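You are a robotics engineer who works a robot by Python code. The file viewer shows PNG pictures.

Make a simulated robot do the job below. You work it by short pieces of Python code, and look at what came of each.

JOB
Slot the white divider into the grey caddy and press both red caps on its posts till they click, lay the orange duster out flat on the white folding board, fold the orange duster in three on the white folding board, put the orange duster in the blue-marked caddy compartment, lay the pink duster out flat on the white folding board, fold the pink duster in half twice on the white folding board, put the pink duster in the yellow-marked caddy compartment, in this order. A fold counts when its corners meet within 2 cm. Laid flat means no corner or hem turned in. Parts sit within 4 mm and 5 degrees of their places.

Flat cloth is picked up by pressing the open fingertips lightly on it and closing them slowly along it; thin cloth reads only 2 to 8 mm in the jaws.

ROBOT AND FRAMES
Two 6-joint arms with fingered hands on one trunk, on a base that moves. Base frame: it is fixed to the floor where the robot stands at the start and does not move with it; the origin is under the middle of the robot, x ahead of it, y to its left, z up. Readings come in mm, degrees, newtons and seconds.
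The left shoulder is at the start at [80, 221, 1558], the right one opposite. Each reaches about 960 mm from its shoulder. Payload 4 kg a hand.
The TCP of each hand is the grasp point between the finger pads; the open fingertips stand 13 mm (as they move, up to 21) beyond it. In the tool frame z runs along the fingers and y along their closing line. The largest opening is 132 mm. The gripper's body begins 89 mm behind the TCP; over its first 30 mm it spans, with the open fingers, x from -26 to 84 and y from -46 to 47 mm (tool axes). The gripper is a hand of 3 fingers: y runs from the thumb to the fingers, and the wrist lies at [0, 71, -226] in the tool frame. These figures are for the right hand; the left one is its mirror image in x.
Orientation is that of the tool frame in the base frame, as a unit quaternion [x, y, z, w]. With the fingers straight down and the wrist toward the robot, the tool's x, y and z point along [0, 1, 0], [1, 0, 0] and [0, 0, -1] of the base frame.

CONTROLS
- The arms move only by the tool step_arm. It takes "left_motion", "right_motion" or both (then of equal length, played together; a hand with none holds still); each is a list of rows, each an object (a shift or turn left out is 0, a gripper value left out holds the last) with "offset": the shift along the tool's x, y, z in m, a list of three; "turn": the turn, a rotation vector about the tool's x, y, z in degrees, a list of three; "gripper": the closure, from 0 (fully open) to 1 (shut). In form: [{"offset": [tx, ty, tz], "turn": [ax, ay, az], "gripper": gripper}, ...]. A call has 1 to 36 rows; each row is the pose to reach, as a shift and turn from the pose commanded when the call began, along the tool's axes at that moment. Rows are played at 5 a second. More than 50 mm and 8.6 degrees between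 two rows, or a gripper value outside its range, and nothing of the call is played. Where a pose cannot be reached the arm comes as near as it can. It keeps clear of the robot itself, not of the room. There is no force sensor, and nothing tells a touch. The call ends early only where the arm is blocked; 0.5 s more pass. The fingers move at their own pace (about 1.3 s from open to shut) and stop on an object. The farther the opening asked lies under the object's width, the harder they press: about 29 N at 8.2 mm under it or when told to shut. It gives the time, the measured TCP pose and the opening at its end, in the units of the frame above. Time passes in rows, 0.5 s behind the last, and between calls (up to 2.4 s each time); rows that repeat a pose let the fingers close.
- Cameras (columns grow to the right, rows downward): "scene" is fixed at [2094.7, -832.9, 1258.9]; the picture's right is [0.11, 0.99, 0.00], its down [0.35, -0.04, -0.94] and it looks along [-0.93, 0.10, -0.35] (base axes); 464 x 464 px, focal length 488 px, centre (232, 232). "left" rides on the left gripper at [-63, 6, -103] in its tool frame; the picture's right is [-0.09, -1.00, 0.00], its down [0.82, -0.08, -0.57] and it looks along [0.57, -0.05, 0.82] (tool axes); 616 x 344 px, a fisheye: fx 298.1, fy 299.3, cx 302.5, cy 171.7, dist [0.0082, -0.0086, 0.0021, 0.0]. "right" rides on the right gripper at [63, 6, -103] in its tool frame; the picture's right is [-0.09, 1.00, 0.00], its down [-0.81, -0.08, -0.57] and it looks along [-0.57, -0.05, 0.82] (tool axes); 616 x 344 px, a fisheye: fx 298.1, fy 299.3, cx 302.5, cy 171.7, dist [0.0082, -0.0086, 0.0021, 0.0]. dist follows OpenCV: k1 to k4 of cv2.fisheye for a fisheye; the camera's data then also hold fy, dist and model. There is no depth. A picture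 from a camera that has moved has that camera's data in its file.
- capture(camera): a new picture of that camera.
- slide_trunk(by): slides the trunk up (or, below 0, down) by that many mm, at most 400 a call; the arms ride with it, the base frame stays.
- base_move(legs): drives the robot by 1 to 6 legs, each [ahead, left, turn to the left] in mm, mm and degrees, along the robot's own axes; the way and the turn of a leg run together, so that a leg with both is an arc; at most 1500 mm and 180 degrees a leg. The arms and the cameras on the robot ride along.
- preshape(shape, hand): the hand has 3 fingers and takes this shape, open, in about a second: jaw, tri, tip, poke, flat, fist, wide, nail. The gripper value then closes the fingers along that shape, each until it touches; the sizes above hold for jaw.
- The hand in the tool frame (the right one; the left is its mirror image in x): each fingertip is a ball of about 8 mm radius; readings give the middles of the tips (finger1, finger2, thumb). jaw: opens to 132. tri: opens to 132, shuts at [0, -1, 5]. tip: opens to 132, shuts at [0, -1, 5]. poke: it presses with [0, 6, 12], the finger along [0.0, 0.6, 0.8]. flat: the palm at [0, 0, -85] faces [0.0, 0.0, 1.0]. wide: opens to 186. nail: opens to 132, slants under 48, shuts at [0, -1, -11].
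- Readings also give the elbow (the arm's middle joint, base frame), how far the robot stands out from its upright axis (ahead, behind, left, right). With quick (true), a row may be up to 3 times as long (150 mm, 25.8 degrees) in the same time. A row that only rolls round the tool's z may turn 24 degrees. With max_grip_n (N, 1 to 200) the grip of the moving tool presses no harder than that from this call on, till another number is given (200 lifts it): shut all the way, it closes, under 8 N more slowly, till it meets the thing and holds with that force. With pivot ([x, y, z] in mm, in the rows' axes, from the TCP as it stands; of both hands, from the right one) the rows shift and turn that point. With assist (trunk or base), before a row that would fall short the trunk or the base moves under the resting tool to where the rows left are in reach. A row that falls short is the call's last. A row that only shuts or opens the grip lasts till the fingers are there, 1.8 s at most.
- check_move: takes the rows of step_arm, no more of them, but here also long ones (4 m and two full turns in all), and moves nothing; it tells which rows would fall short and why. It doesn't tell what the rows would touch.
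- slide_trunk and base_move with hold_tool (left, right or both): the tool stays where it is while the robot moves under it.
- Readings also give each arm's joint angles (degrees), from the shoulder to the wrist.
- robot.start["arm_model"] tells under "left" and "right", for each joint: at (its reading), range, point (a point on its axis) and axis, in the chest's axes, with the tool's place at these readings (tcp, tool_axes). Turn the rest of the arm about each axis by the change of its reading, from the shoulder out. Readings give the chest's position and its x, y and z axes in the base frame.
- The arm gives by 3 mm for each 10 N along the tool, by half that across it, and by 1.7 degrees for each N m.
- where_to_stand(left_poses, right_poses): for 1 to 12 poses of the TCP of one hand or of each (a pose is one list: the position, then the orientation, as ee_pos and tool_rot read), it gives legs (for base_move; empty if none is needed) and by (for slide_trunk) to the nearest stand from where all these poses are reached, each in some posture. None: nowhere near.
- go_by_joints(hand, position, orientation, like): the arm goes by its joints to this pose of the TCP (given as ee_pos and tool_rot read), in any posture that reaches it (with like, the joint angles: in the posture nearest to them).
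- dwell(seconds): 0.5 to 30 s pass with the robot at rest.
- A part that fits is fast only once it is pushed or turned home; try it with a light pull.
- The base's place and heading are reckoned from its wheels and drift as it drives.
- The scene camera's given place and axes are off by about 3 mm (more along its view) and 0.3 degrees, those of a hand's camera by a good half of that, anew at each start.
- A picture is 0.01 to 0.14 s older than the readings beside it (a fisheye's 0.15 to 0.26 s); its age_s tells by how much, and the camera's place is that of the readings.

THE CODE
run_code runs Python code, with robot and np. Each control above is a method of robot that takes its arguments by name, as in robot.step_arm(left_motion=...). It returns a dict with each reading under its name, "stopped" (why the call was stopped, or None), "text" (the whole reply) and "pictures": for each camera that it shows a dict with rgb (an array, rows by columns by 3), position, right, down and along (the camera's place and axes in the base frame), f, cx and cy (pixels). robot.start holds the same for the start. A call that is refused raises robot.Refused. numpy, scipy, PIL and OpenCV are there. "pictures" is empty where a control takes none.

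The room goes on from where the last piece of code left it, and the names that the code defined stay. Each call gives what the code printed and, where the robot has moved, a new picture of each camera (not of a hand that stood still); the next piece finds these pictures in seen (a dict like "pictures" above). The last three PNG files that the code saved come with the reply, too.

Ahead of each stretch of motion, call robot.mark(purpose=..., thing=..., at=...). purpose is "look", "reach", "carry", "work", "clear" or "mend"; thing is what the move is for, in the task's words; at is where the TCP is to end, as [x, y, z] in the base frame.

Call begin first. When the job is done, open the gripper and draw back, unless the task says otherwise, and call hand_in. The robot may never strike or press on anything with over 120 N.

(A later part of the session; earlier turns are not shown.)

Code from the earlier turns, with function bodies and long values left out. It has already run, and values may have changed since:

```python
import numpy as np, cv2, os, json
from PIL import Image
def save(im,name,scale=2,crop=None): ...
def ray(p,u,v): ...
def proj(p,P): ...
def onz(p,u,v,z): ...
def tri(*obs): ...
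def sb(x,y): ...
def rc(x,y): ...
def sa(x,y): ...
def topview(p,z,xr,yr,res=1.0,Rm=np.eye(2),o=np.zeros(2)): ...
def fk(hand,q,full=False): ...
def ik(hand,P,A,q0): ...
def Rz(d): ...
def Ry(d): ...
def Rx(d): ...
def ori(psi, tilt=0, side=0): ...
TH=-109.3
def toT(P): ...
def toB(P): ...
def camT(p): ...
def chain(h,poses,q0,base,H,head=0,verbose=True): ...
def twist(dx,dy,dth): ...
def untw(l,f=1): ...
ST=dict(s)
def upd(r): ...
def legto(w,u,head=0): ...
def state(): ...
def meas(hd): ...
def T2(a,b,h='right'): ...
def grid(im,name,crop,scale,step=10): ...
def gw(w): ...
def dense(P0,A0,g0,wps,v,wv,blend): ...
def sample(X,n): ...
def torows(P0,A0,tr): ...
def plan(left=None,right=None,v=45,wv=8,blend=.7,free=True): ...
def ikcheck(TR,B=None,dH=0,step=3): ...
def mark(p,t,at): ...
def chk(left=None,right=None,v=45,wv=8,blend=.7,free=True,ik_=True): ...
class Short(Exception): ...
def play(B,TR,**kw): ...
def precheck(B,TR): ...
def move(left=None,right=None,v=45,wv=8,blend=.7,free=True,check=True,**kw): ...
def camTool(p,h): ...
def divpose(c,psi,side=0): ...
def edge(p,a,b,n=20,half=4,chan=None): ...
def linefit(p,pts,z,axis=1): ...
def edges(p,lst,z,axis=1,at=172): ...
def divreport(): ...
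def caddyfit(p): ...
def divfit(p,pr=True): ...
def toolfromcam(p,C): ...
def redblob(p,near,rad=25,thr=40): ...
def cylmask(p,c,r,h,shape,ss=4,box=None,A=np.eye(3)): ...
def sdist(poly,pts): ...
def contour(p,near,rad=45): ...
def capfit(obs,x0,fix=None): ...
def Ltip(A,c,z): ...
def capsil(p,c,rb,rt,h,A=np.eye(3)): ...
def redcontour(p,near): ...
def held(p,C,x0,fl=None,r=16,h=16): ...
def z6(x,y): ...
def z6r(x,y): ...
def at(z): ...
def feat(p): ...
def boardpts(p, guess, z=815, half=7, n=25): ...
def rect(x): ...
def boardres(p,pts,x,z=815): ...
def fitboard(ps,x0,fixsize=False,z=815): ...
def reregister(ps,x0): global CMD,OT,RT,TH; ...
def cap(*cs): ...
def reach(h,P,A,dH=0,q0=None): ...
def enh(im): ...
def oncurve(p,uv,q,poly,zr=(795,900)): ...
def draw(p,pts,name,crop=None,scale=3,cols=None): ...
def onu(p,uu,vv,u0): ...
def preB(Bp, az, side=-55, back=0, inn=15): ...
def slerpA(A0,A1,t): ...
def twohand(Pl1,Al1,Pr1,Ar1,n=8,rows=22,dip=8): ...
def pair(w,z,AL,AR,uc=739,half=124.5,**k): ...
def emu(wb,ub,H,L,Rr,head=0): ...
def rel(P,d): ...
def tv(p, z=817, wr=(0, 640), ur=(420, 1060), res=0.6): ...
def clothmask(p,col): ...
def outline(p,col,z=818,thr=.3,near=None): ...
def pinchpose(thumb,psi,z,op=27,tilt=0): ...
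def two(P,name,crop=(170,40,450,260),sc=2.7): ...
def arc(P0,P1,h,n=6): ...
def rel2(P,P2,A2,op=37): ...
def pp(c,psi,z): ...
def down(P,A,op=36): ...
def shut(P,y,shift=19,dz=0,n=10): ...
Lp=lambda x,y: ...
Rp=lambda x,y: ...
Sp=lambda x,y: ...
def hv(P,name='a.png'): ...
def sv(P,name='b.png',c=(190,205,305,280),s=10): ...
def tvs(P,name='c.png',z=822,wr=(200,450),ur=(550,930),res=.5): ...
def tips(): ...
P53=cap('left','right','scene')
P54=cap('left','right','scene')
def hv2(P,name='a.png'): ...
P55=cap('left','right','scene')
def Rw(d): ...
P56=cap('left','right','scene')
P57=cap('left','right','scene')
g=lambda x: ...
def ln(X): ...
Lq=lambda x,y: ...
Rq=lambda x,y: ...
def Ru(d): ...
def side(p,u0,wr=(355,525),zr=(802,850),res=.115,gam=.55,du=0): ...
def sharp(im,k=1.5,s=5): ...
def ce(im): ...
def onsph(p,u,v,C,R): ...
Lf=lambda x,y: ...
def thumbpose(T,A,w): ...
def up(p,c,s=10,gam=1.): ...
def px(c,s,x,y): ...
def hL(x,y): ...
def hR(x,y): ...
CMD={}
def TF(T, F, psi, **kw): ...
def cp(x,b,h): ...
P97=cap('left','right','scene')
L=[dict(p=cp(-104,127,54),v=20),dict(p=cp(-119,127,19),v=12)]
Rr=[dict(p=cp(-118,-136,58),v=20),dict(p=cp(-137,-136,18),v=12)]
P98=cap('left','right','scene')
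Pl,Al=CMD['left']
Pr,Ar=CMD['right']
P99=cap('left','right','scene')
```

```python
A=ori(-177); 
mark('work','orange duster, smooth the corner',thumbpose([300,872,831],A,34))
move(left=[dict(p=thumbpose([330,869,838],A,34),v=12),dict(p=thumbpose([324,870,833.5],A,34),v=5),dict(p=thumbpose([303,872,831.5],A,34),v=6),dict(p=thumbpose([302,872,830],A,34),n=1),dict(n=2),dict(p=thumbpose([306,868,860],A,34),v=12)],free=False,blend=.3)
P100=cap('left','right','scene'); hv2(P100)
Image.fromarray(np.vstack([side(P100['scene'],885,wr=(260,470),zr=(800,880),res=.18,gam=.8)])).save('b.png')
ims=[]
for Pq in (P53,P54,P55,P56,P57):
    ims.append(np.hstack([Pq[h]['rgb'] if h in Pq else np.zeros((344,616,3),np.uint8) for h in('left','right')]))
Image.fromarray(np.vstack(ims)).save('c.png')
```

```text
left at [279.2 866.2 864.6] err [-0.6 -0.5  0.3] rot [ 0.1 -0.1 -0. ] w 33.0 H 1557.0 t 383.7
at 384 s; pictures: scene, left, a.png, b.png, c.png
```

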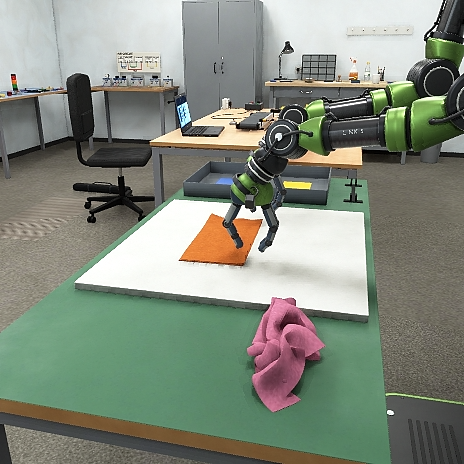

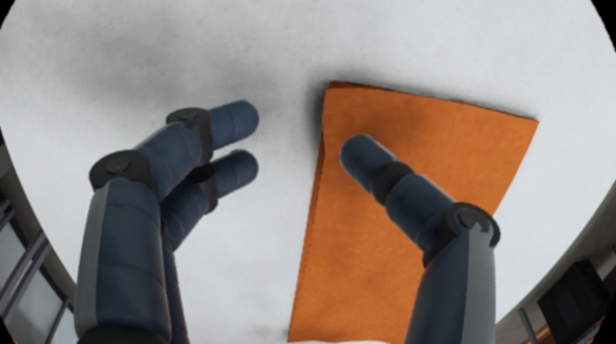

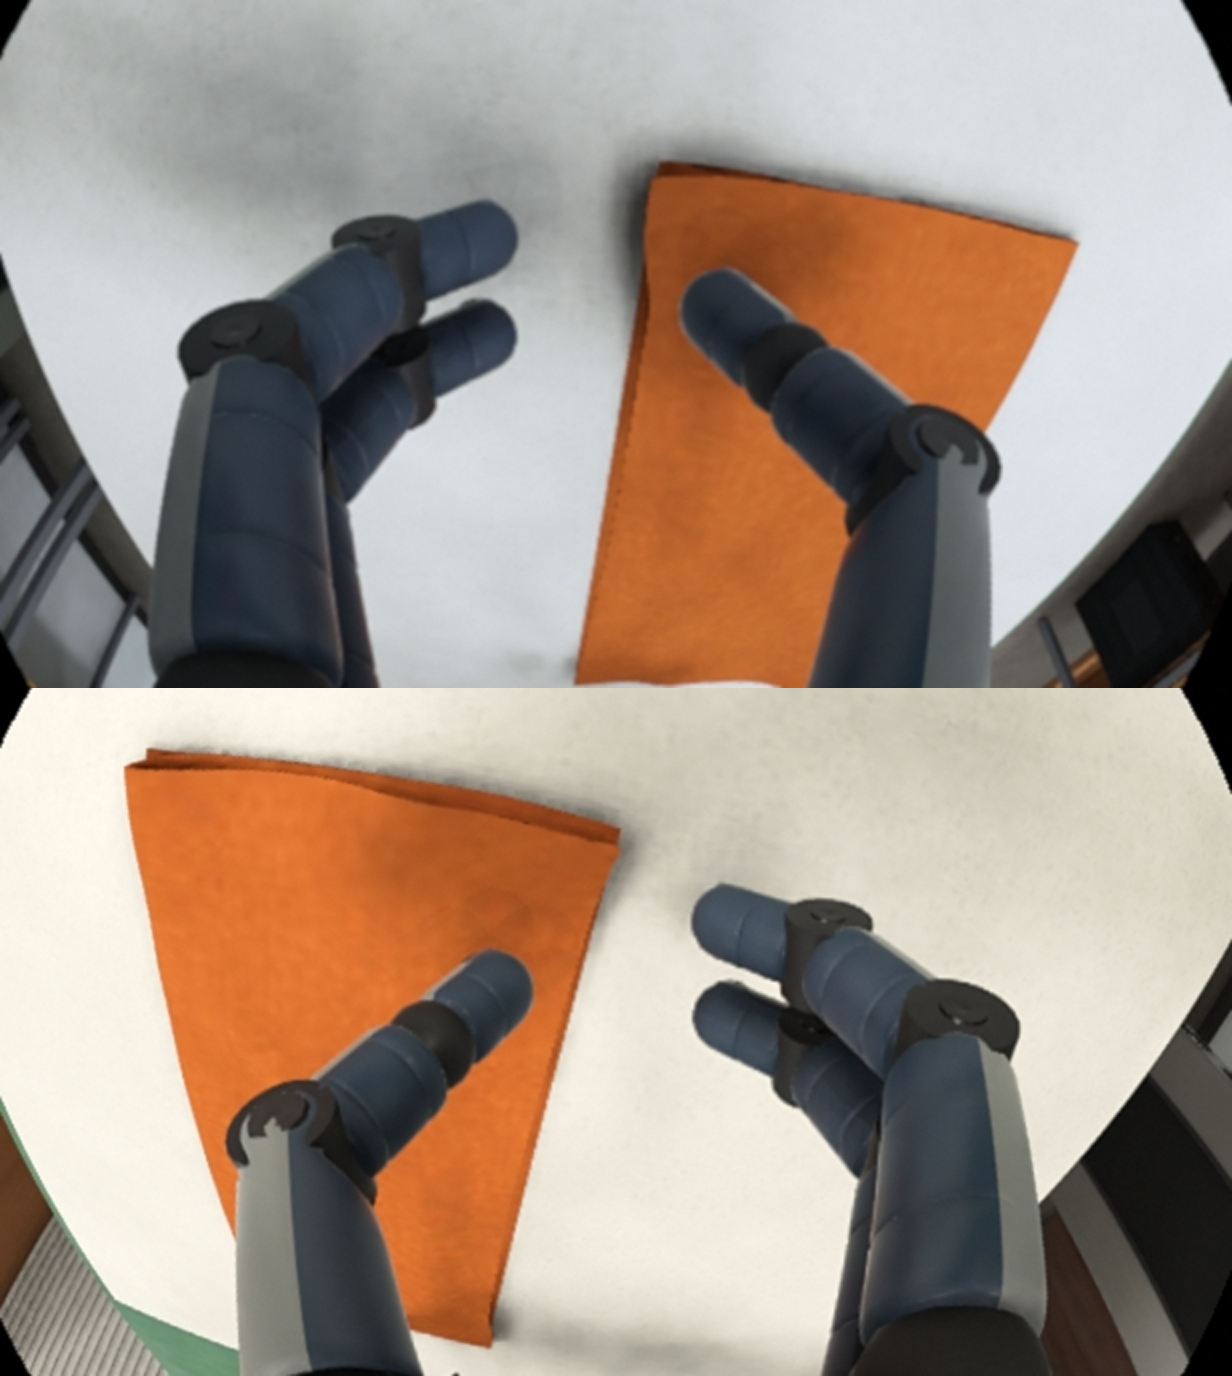

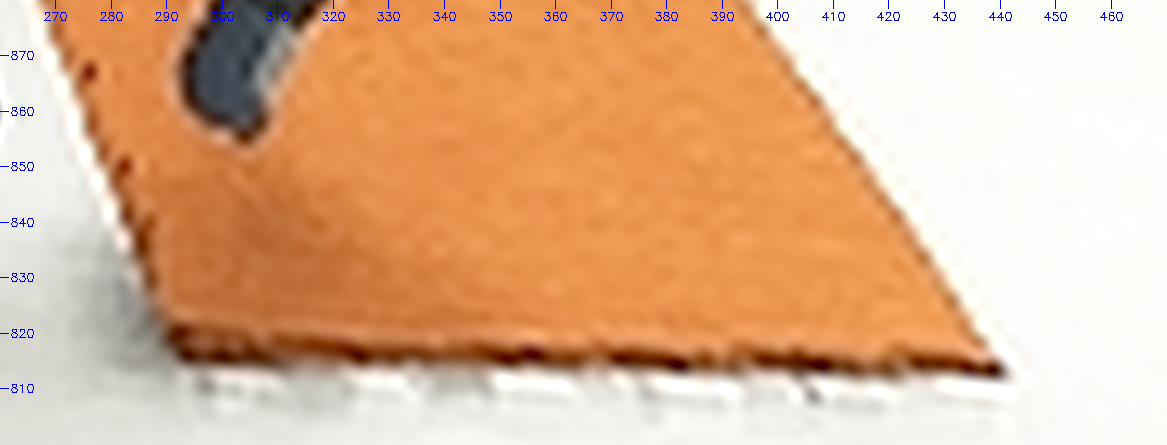

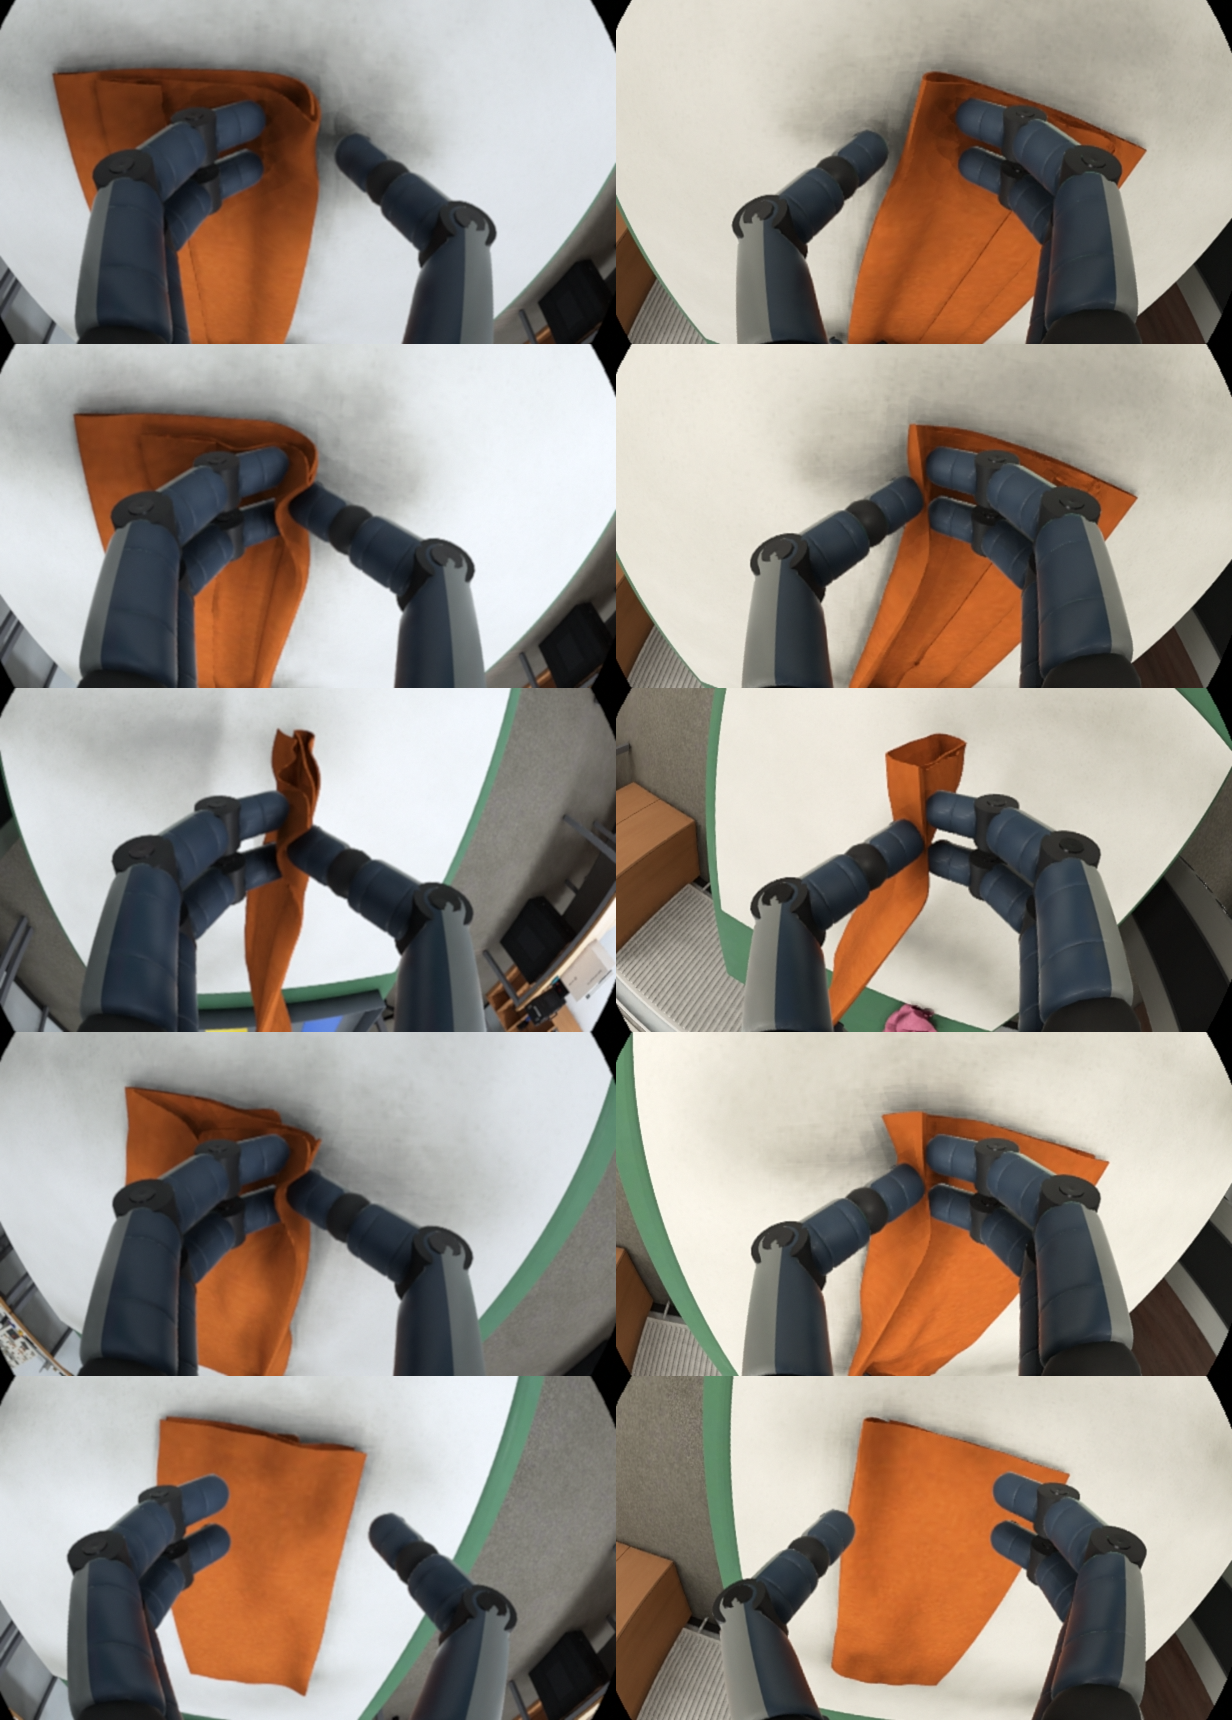

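```python
def reachB(h,P,A,wb,ub,H,head=0,q0=None):
    x,y,hh=ST['robot x, y, heading']; b=toT([x,y,0]); hd=hh-TH
    R=Rz(hd-head); Q=R@(np.array(P,float)-[wb,ub,0])+[b[0],b[1],ST['chest position'][2]-H]
    return reach(h,Q,R@A,q0=q0)
for ps in(-158,-162,-166,-170):
    print('pick right',ps,reach('right',[333,636,835],ori(ps)),reach('right',[333,636,960],ori(ps)))
print('pick left',reach('left',[326,840,835],ori(-178)),reach('left',[326,840,960],ori(-178)))
for (wb,ub,H,hd) in[(-115,400,1557,0),(-115,450,1500,0),(-115,420,1480,0),(-130,450,1480,-10),(-150,420,1450,0)]:
    print(wb,ub,H,hd)
    for w,z in[(590,960),(560,900),(461,820)]:
        print('  ',w,z,reachB('left',[w,284,z],ori(-180),wb,ub,H,hd),reachB('right',[w,84,z],ori(-165),wb,ub,H,hd))
```

```text
pick right -158 ([-13.0, 14.0, 0.0, 57.0, 11.0, -33.0, 164.0], 0.0) ([-13.0, 9.0, 0.0, 86.0, 7.0, -56.0, 169.0], 0.0)
pick right -162 ([-13.0, 14.0, 0.0, 58.0, 6.0, -32.0, 172.0], 0.0) ([-13.0, 9.0, 0.0, 86.0, 6.0, -55.0, 172.0], 5.6)
pick right -166 ([-12.0, 14.0, 0.0, 57.0, 7.0, -32.0, 172.0], 10.6) ([-12.0, 9.0, 0.0, 86.0, 7.0, -55.0, 172.0], 17.8)
pick right -170 ([-11.0, 14.0, 0.0, 57.0, 9.0, -31.0, 172.0], 21.3) ([-11.0, 9.0, 0.0, 86.0, 8.0, -54.0, 172.0], 30.0)
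pick left ([-15.0, 13.0, 0.0, 59.0, -19.0, -35.0, -151.0], 0.0) ([-15.0, 8.0, 0.0, 87.0, -13.0, -57.0, -159.0], 0.0)
-115 400 1557 0
   590 960 ([-31.0, 54.0, 0.0, 12.0, -37.0, -32.0, -122.0], 22.6) ([12.0, 33.0, 0.0, 50.0, 23.0, -49.0, 144.0], 0.0)
   560 900 ([-32.0, 48.0, 0.0, 12.0, -45.0, -27.0, -113.0], 31.9) ([12.0, 30.0, 0.0, 44.0, 27.0, -41.0, 138.0], 0.0)
   461 820 ([-38.0, 40.0, 0.0, 12.0, -57.0, -27.0, -96.0], 22.8) ([15.0, 16.0, 0.0, 52.0, 33.0, -37.0, 129.0], 0.0)
-115 450 1500 0
   590 960 ([-35.0, 58.0, 0.0, 12.0, -35.0, -38.0, -123.0], 20.4) ([16.0, 34.0, 0.0, 59.0, 23.0, -59.0, 142.0], 0.0)
   560 900 ([-36.0, 53.0, 0.0, 12.0, -41.0, -34.0, -116.0], 25.7) ([17.0, 29.0, 0.0, 56.0, 26.0, -53.0, 138.0], 0.0)
   461 820 ([-42.0, 45.0, 0.0, 12.0, -49.0, -34.0, -102.0], 11.5) ([21.0, 15.0, 0.0, 64.0, 30.0, -49.0, 130.0], 0.0)
-115 420 1480 0
   590 960 ([-33.0, 60.0, 0.0, 12.0, -32.0, -41.0, -129.0], 2.8) ([14.0, 32.0, 0.0, 65.0, 20.0, -62.0, 147.0], 0.0)
   560 900 ([-34.0, 55.0, 0.0, 12.0, -37.0, -37.0, -122.0], 6.3) ([14.0, 27.0, 0.0, 63.0, 22.0, -56.0, 144.0], 0.0)
   461 820 ([-40.0, 36.0, 0.0, 34.0, -37.0, -44.0, -119.0], 0.0) ([17.0, 12.0, 0.0, 71.0, 26.0, -51.0, 137.0], 0.0)
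-130 450 1480 -10
   590 960 ([-25.0, 52.0, 0.0, 28.0, -29.0, -49.0, -132.0], 0.0) ([4.0, 45.0, 0.0, 41.0, 23.0, -53.0, 142.0], 0.0)
   560 900 ([-26.0, 51.0, 0.0, 19.0, -35.0, -42.0, -123.0], 0.0) ([5.0, 41.0, 0.0, 40.0, 26.0, -47.0, 138.0], 0.0)
   461 820 ([-33.0, 33.0, 0.0, 39.0, -37.0, -47.0, -118.0], 0.0) ([8.0, 23.0, 0.0, 56.0, 28.0, -47.0, 134.0], 0.0)
-150 420 1450 0
   590 960 ([-31.0, 63.0, 0.0, 12.0, -30.0, -40.0, -132.0], 14.4) ([13.0, 39.0, 0.0, 58.0, 20.0, -62.0, 148.0], 0.0)
   560 900 ([-32.0, 58.0, 0.0, 12.0, -34.0, -37.0, -126.0], 15.2) ([13.0, 33.0, 0.0, 58.0, 22.0, -56.0, 145.0], 0.0)
   461 820 ([-38.0, 41.0, 0.0, 31.0, -35.0, -43.0, -122.0], 0.0) ([16.0, 17.0, 0.0, 70.0, 24.0, -54.0, 140.0], 0.0)
at 384 s; pictures: none, as the robot has not moved
```

```python
tvs(P100,'c.png',z=820,wr=(260,470),ur=(560,920),res=.4)
print('R far top',tri((P100['right'],125/2,(767-688)/2),(P98['right'],46,73)))
p=P100['scene']; sv(P100,'b.png',c=(170,205,270,275),s=11)
for Pq in (P100,):
    print('right cam', [onz(Pq['right'],x/2,(y-688)/2,z).round(1) for x,y,z in[(148,748,817),(621,829,818),(620,846,822)]])
    print('right far top',tri((Pq['right'],62.3,39.3),(Pq['scene'],211.5,213.5)))
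```

```text
R far top (array([443.4, 595. , 830.4]), [0.0, 0.0])
right cam [array([445.6, 592.6, 817. ]), array([301.2, 590. , 818. ]), array([300.5, 593.3, 822. ])]
right far top (array([443.3, 594.9, 830.3]), [0.3, 0.3])
at 384 s; pictures: c.png, b.png
```

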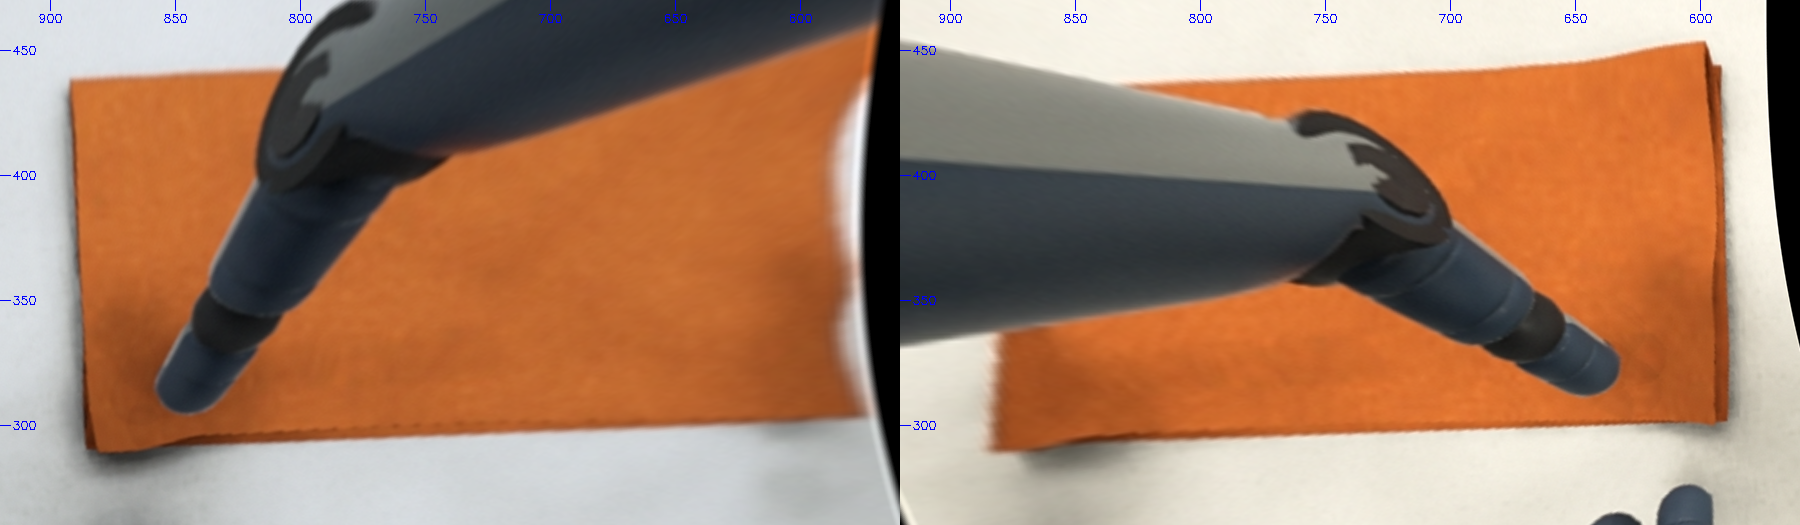

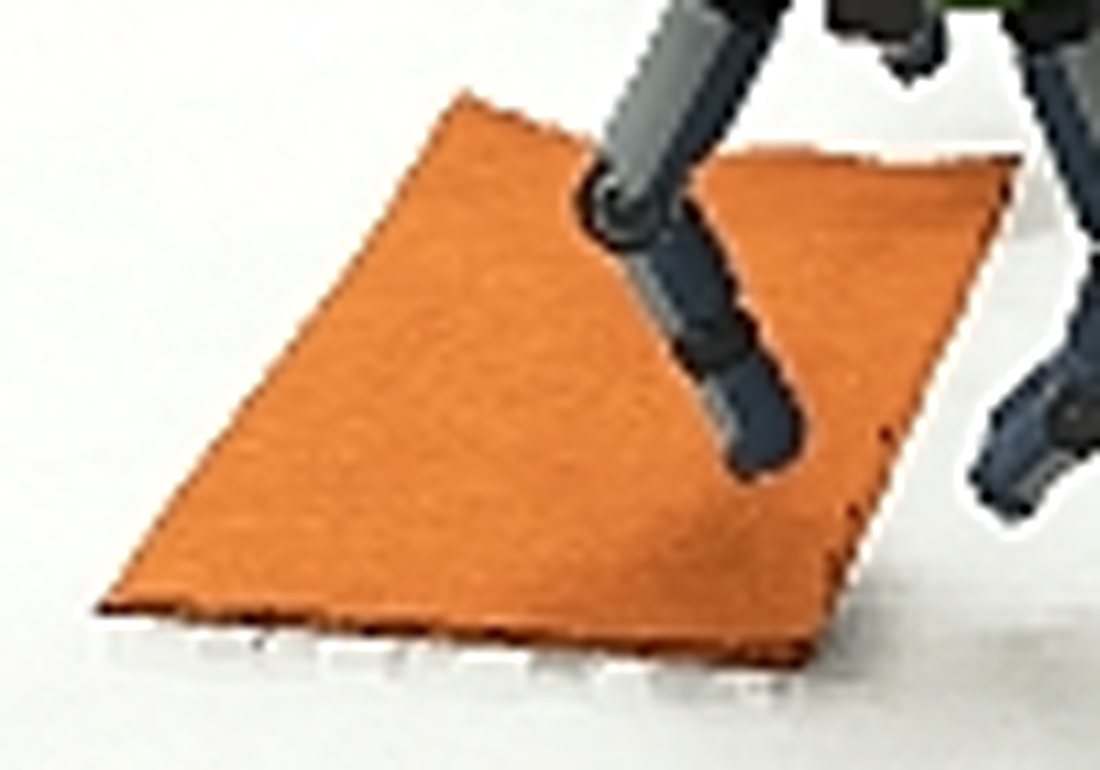

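```python
AL=ori(-178,.8); AR=ori(-160.5,.8); PL=np.array([328.5,839,832.]); PR=np.array([334.5,638,832.])
mark('reach','orange duster, folded stack',PL)
move(left=[dict(p=PL+[-4,2,18],A=AL,g=gw(45),v=16,n=4),dict(p=PL+[0,0,6],v=7),dict(p=PL,v=3.5),dict(n=.5)],right=[dict(p=PR+[-4,-2,18],A=AR,g=gw(45),v=16,n=4),dict(p=PR+[0,0,6],v=7),dict(p=PR,v=3.5),dict(n=.5)],free=False,blend=.4)
tips(); print(ST['left_fingertips'],ST['right_fingertips'])
P101=cap('left','right'); hv(P101)
```

```text
left at [327.8 837.4 832.8] err [-0.7 -1.6  0.8] rot [ 0.  -0.3 -0.1] w 43.2 H 1557.1 t 386.0
  right at [334.  638.4 833.1] err [-0.5  0.4  1.1] rot [ 0.2 -0.3 -0. ] w 43.2 H 1557.1 t 386.0
left [[297.3, 848.4, 826.8], [298.2, 823.9, 828.1], [359.0, 838.2, 828.7]]
right [[309.6, 616.7, 829.0], [301.5, 639.2, 829.4], [362.7, 649.8, 829.2]]
[[-12.0, 30.1, 6.3], [12.5, 30.0, 4.9], [0.3, -31.2, 3.8]] [[12.3, 30.2, 4.3], [-11.6, 30.4, 4.0], [-1.2, -30.9, 3.7]]
at 386 s; pictures: scene, right, left, a.png
```

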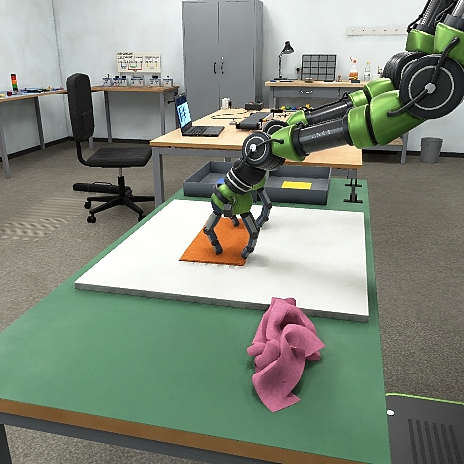

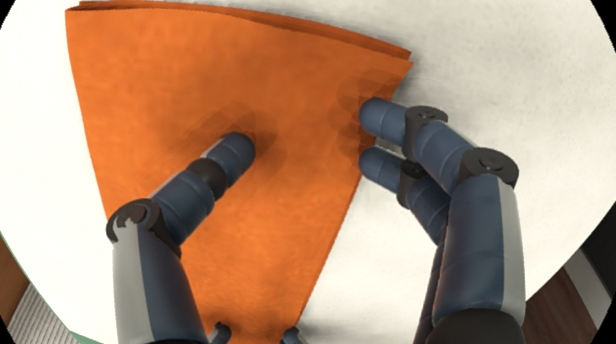

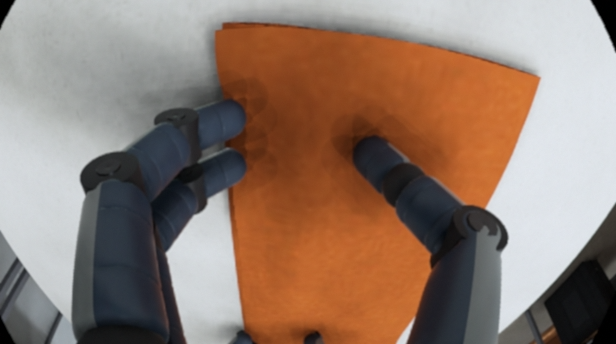

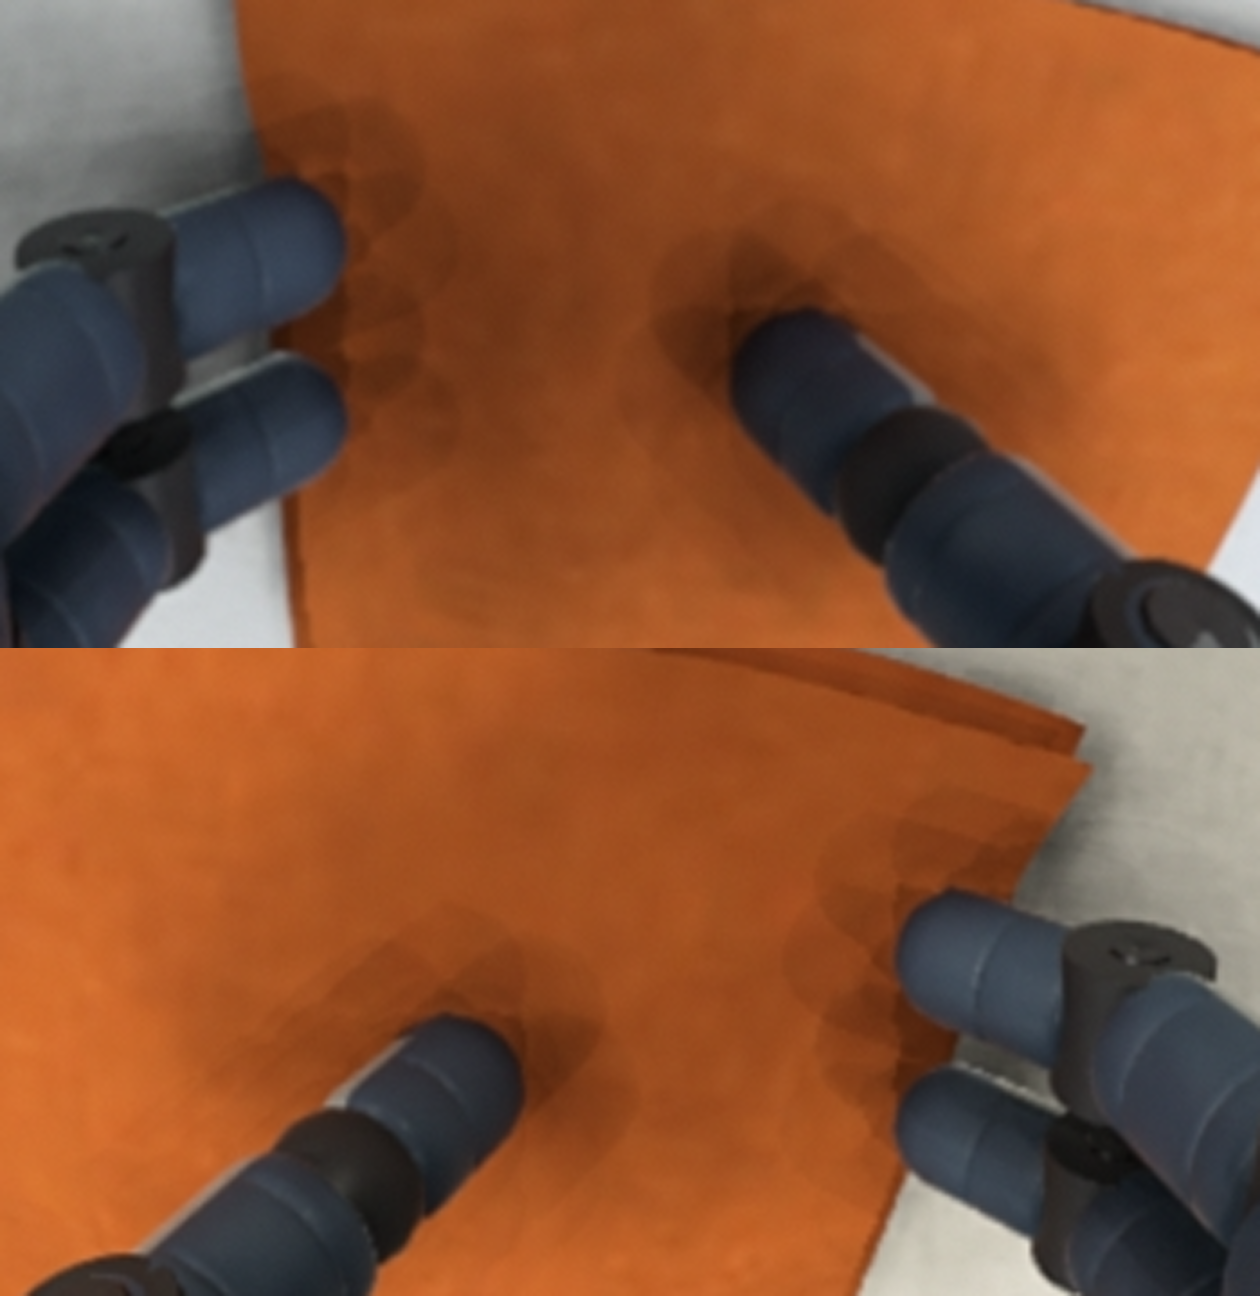

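```python
PL2=PL+[0,0,-3]; PR2=PR+[0,0,-2]
move(left=[dict(p=PL2,n=1.5),dict(g=gw(26),n=6)],right=[dict(p=PR2,n=1.5),dict(g=gw(26),n=6)],free=False,blend=.2)
tips(); print(ST['left_fingertips'],ST['right_fingertips'])
P102=cap('left','right','scene'); hv2(P102)
Image.fromarray(np.vstack([side(P102['scene'],885,wr=(260,470),zr=(800,880),res=.18,gam=.8)])).save('b.png')
```

```text
left at [327.4 838.3 829.3] err [-1.1 -0.7  0.3] rot [ 0.  -0.2  0.2] w 16.9 H 1557.1 t 389.4
  right at [334.4 637.9 832.1] err [-0.1 -0.1  2.1] rot [ 0.2 -0.3 -0. ] w 15.9 H 1557.1 t 389.4
left [[312.8, 849.7, 824.6], [314.4, 825.5, 826.4], [340.1, 838.6, 825.6]]
right [[326.1, 623.0, 828.9], [319.0, 644.6, 827.6], [346.8, 642.2, 830.4]]
[[-11.9, 14.1, 4.8], [12.3, 13.5, 3.0], [0.2, -12.7, 3.6]] [[11.3, 12.8, 3.3], [-11.4, 12.3, 4.6], [0.1, -13.1, 1.6]]
at 389 s; pictures: scene, right, left, a.png, b.png
```

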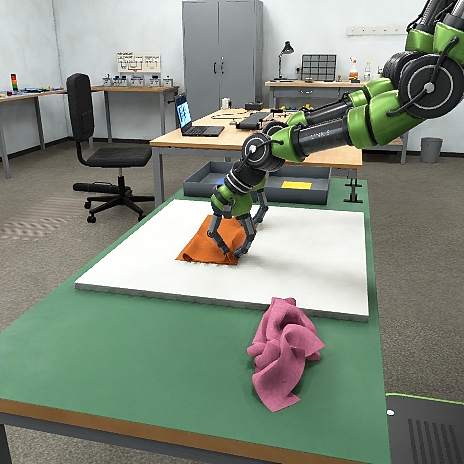

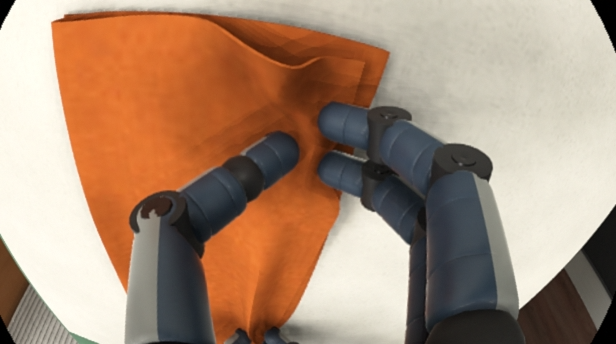

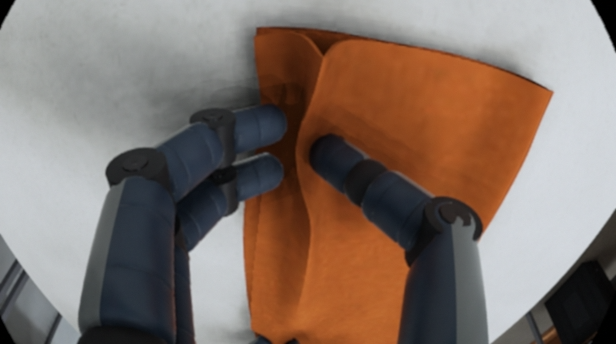

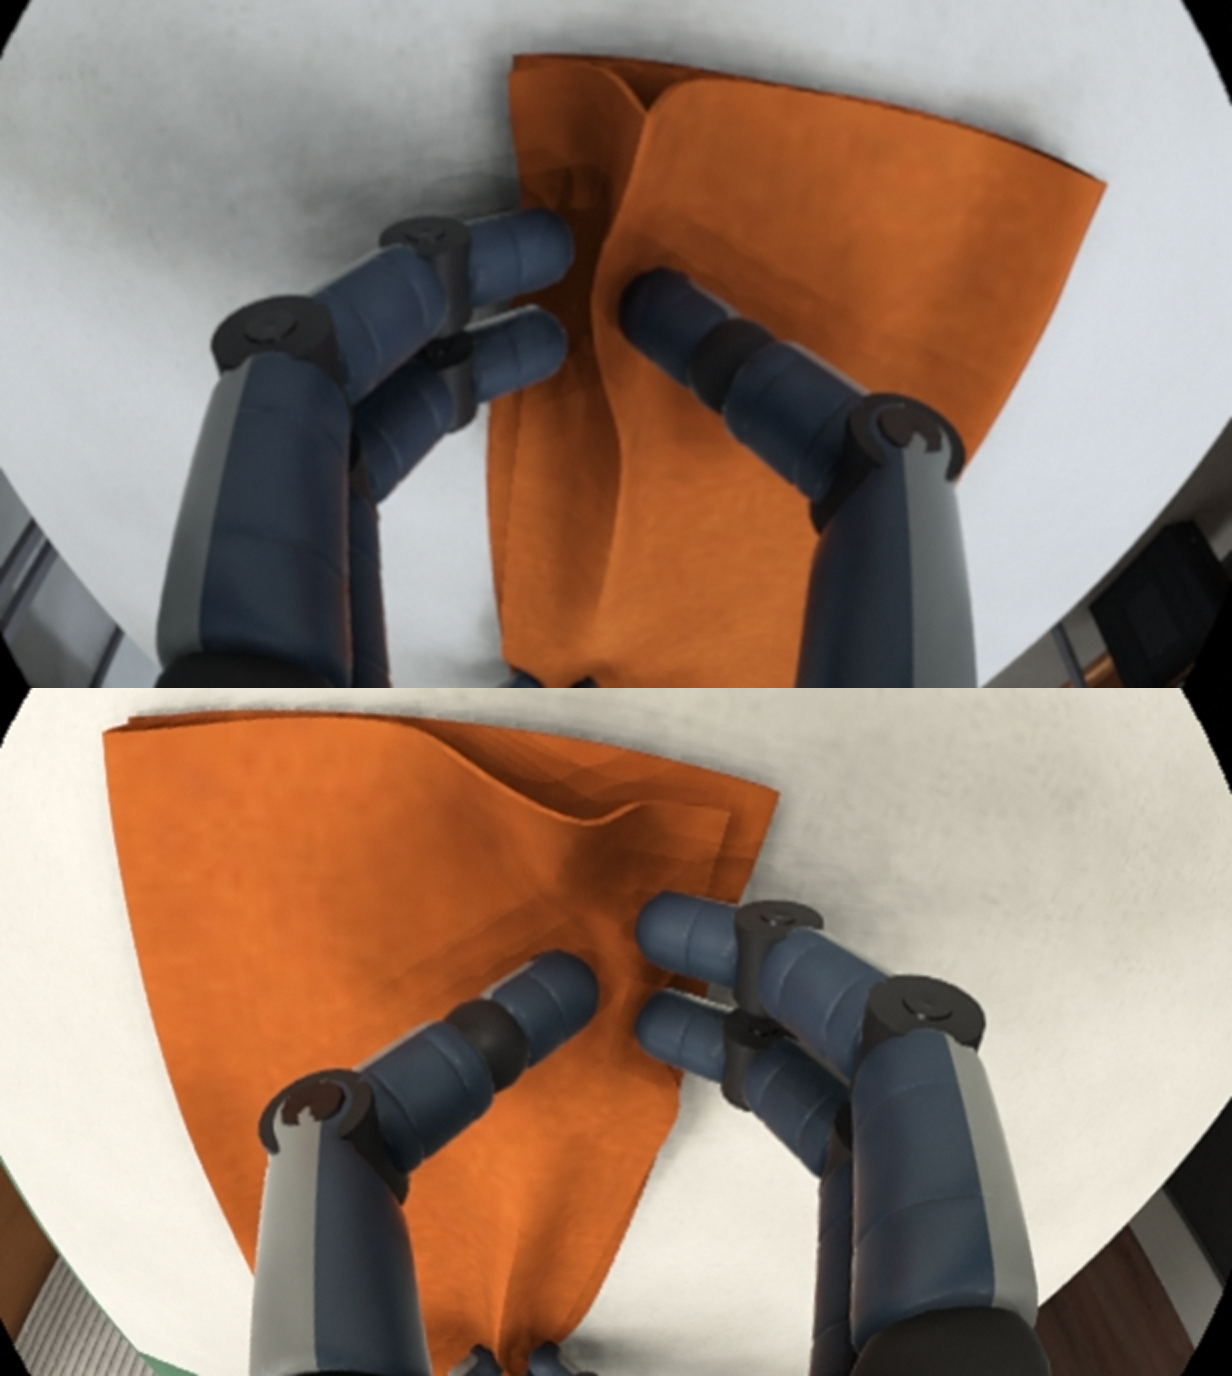

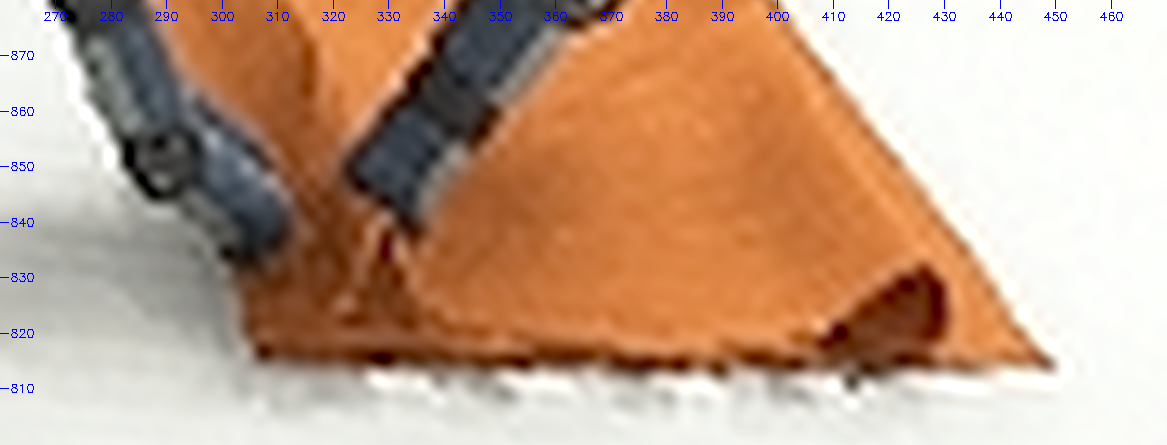

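```python
mark('mend','orange duster, flatten the ridge',PL2)
move(left=[dict(g=gw(45),n=5),dict(n=1)],right=[dict(g=gw(45),n=5),dict(n=1)],free=False,blend=.2)
tips(); print(ST['left_fingertips'],ST['right_fingertips'])
P103=cap('left','right','scene'); hv2(P103)
Image.fromarray(np.vstack([side(P103['scene'],885,wr=(260,470),zr=(800,880),res=.18,gam=.8)])).save('b.png')
tvs(P103,'c.png',z=820,wr=(260,470),ur=(560,920),res=.4)
```

```text
left at [327.4 837.6 831.6] err [-1.1 -1.4  2.6] rot [-0.  -0.6  0. ] w 46.8 H 1557.1 t 392.0
  right at [335.8 637.6 832.1] err [ 1.3 -0.4  2.1] rot [ 0.4 -0.5 -0. ] w 47.8 H 1557.1 t 392.0
left [[296.2, 848.8, 826.1], [296.9, 824.2, 825.5], [360.1, 838.6, 826.5]]
right [[311.7, 616.0, 827.1], [303.5, 638.6, 827.1], [369.0, 649.2, 827.9]]
[[-12.3, 30.8, 5.6], [12.3, 31.0, 6.2], [0.1, -32.7, 5.0]] [[12.4, 30.0, 5.1], [-11.7, 30.1, 5.2], [0.1, -35.1, 4.1]]
at 392 s; pictures: scene, right, left, a.png, b.png, c.png
```

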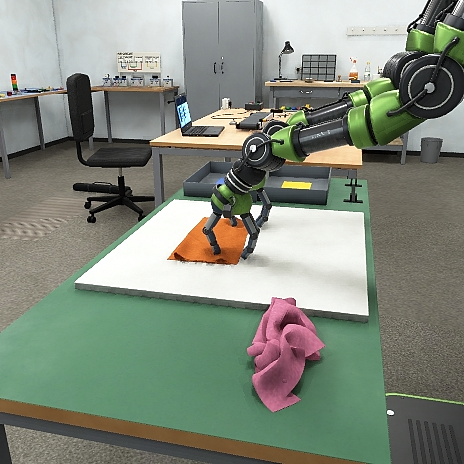

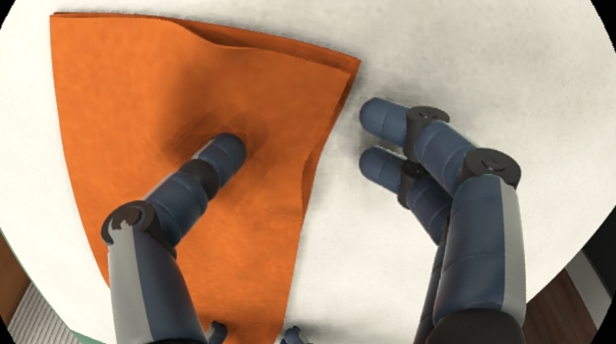

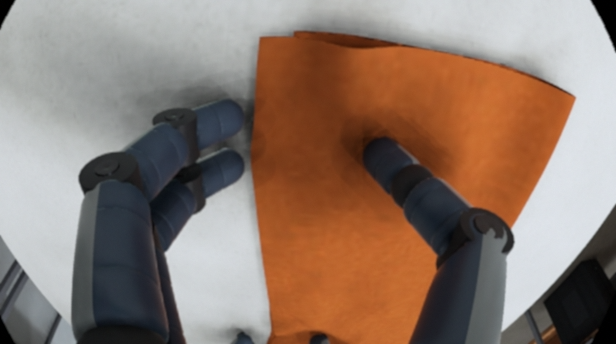

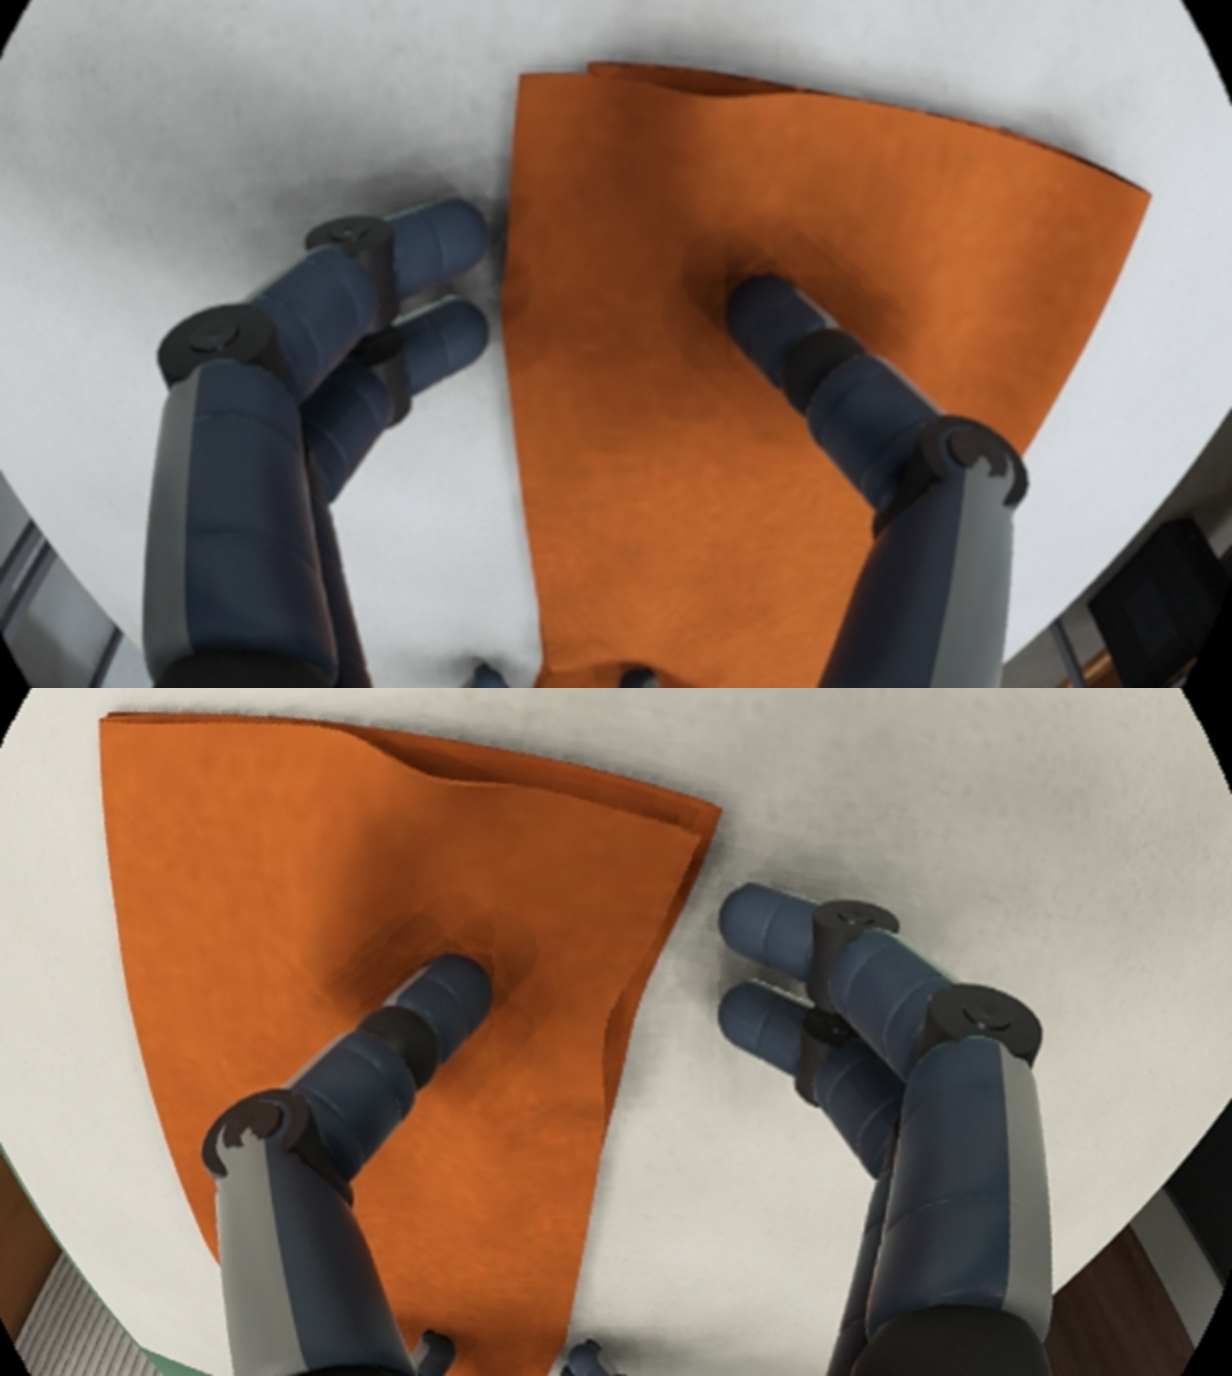

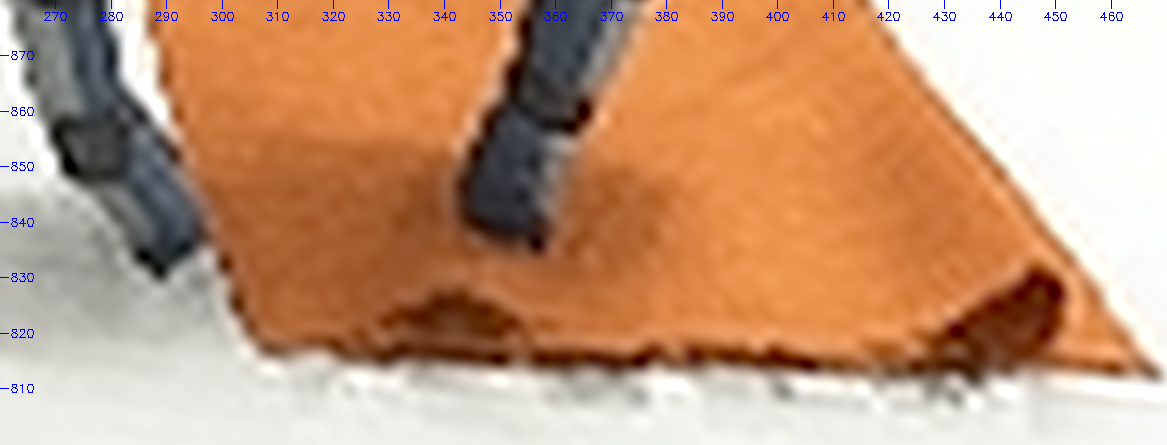

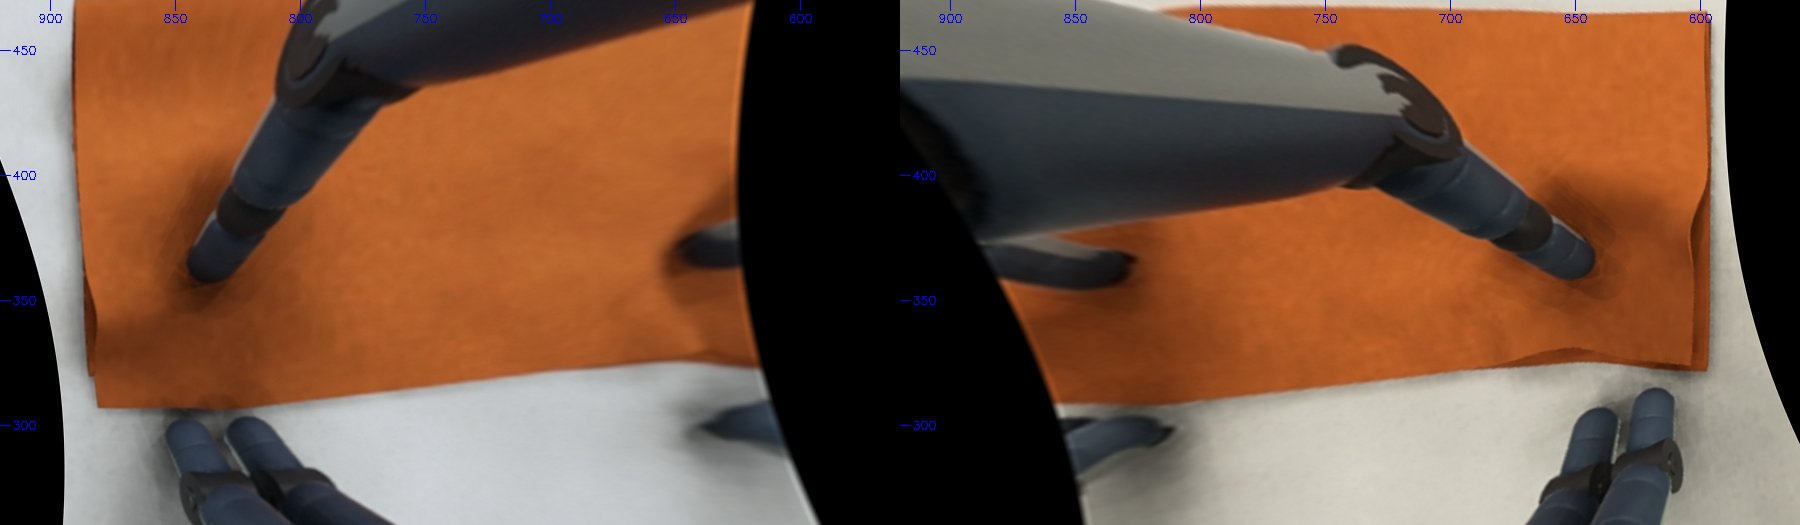

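```python
A=ori(-178,3); o=64
Pl,Al=CMD['left']
wl=[dict(p=Pl+[0,0,16],n=2),dict(p=thumbpose([420,868,848],A,o),A=A,g=gw(o),v=24),dict(p=thumbpose([438,870,841],A,o),v=8),dict(p=thumbpose([452,870,834],A,o),v=4.5),dict(p=thumbpose([458,870,827],A,o),v=4),dict(n=1.5),dict(p=thumbpose([450,868,850],A,o),v=12),dict(p=thumbpose([375,848,850],ori(-178,1),45),A=ori(-178,1),g=gw(45),v=26)]
print([reach('left',x['p'],A)[1] for x in wl if 'p' in x])
mark('mend','orange duster, far crease',thumbpose([458,870,827],A,o))
move(left=wl,free=False,blend=.3)
P104=cap('left','right','scene'); hv2(P104)
Image.fromarray(np.vstack([side(P104['scene'],887,wr=(280,490),zr=(800,880),res=.18,gam=.8)])).save('b.png')
tvs(P104,'c.png',z=820,wr=(280,500),ur=(560,920),res=.4)
```

```text
[0.0, 0.0, 0.0, 0.0, 4.3, 0.0, 0.0]
  left at [343.2 846.7 856.3] err [-0.1 -0.2  1.4] rot [-0.1 -0.3  0. ] w 43.4 H 1557.0 t 396.6
at 397 s; pictures: scene, right, left, a.png, b.png, c.png
```

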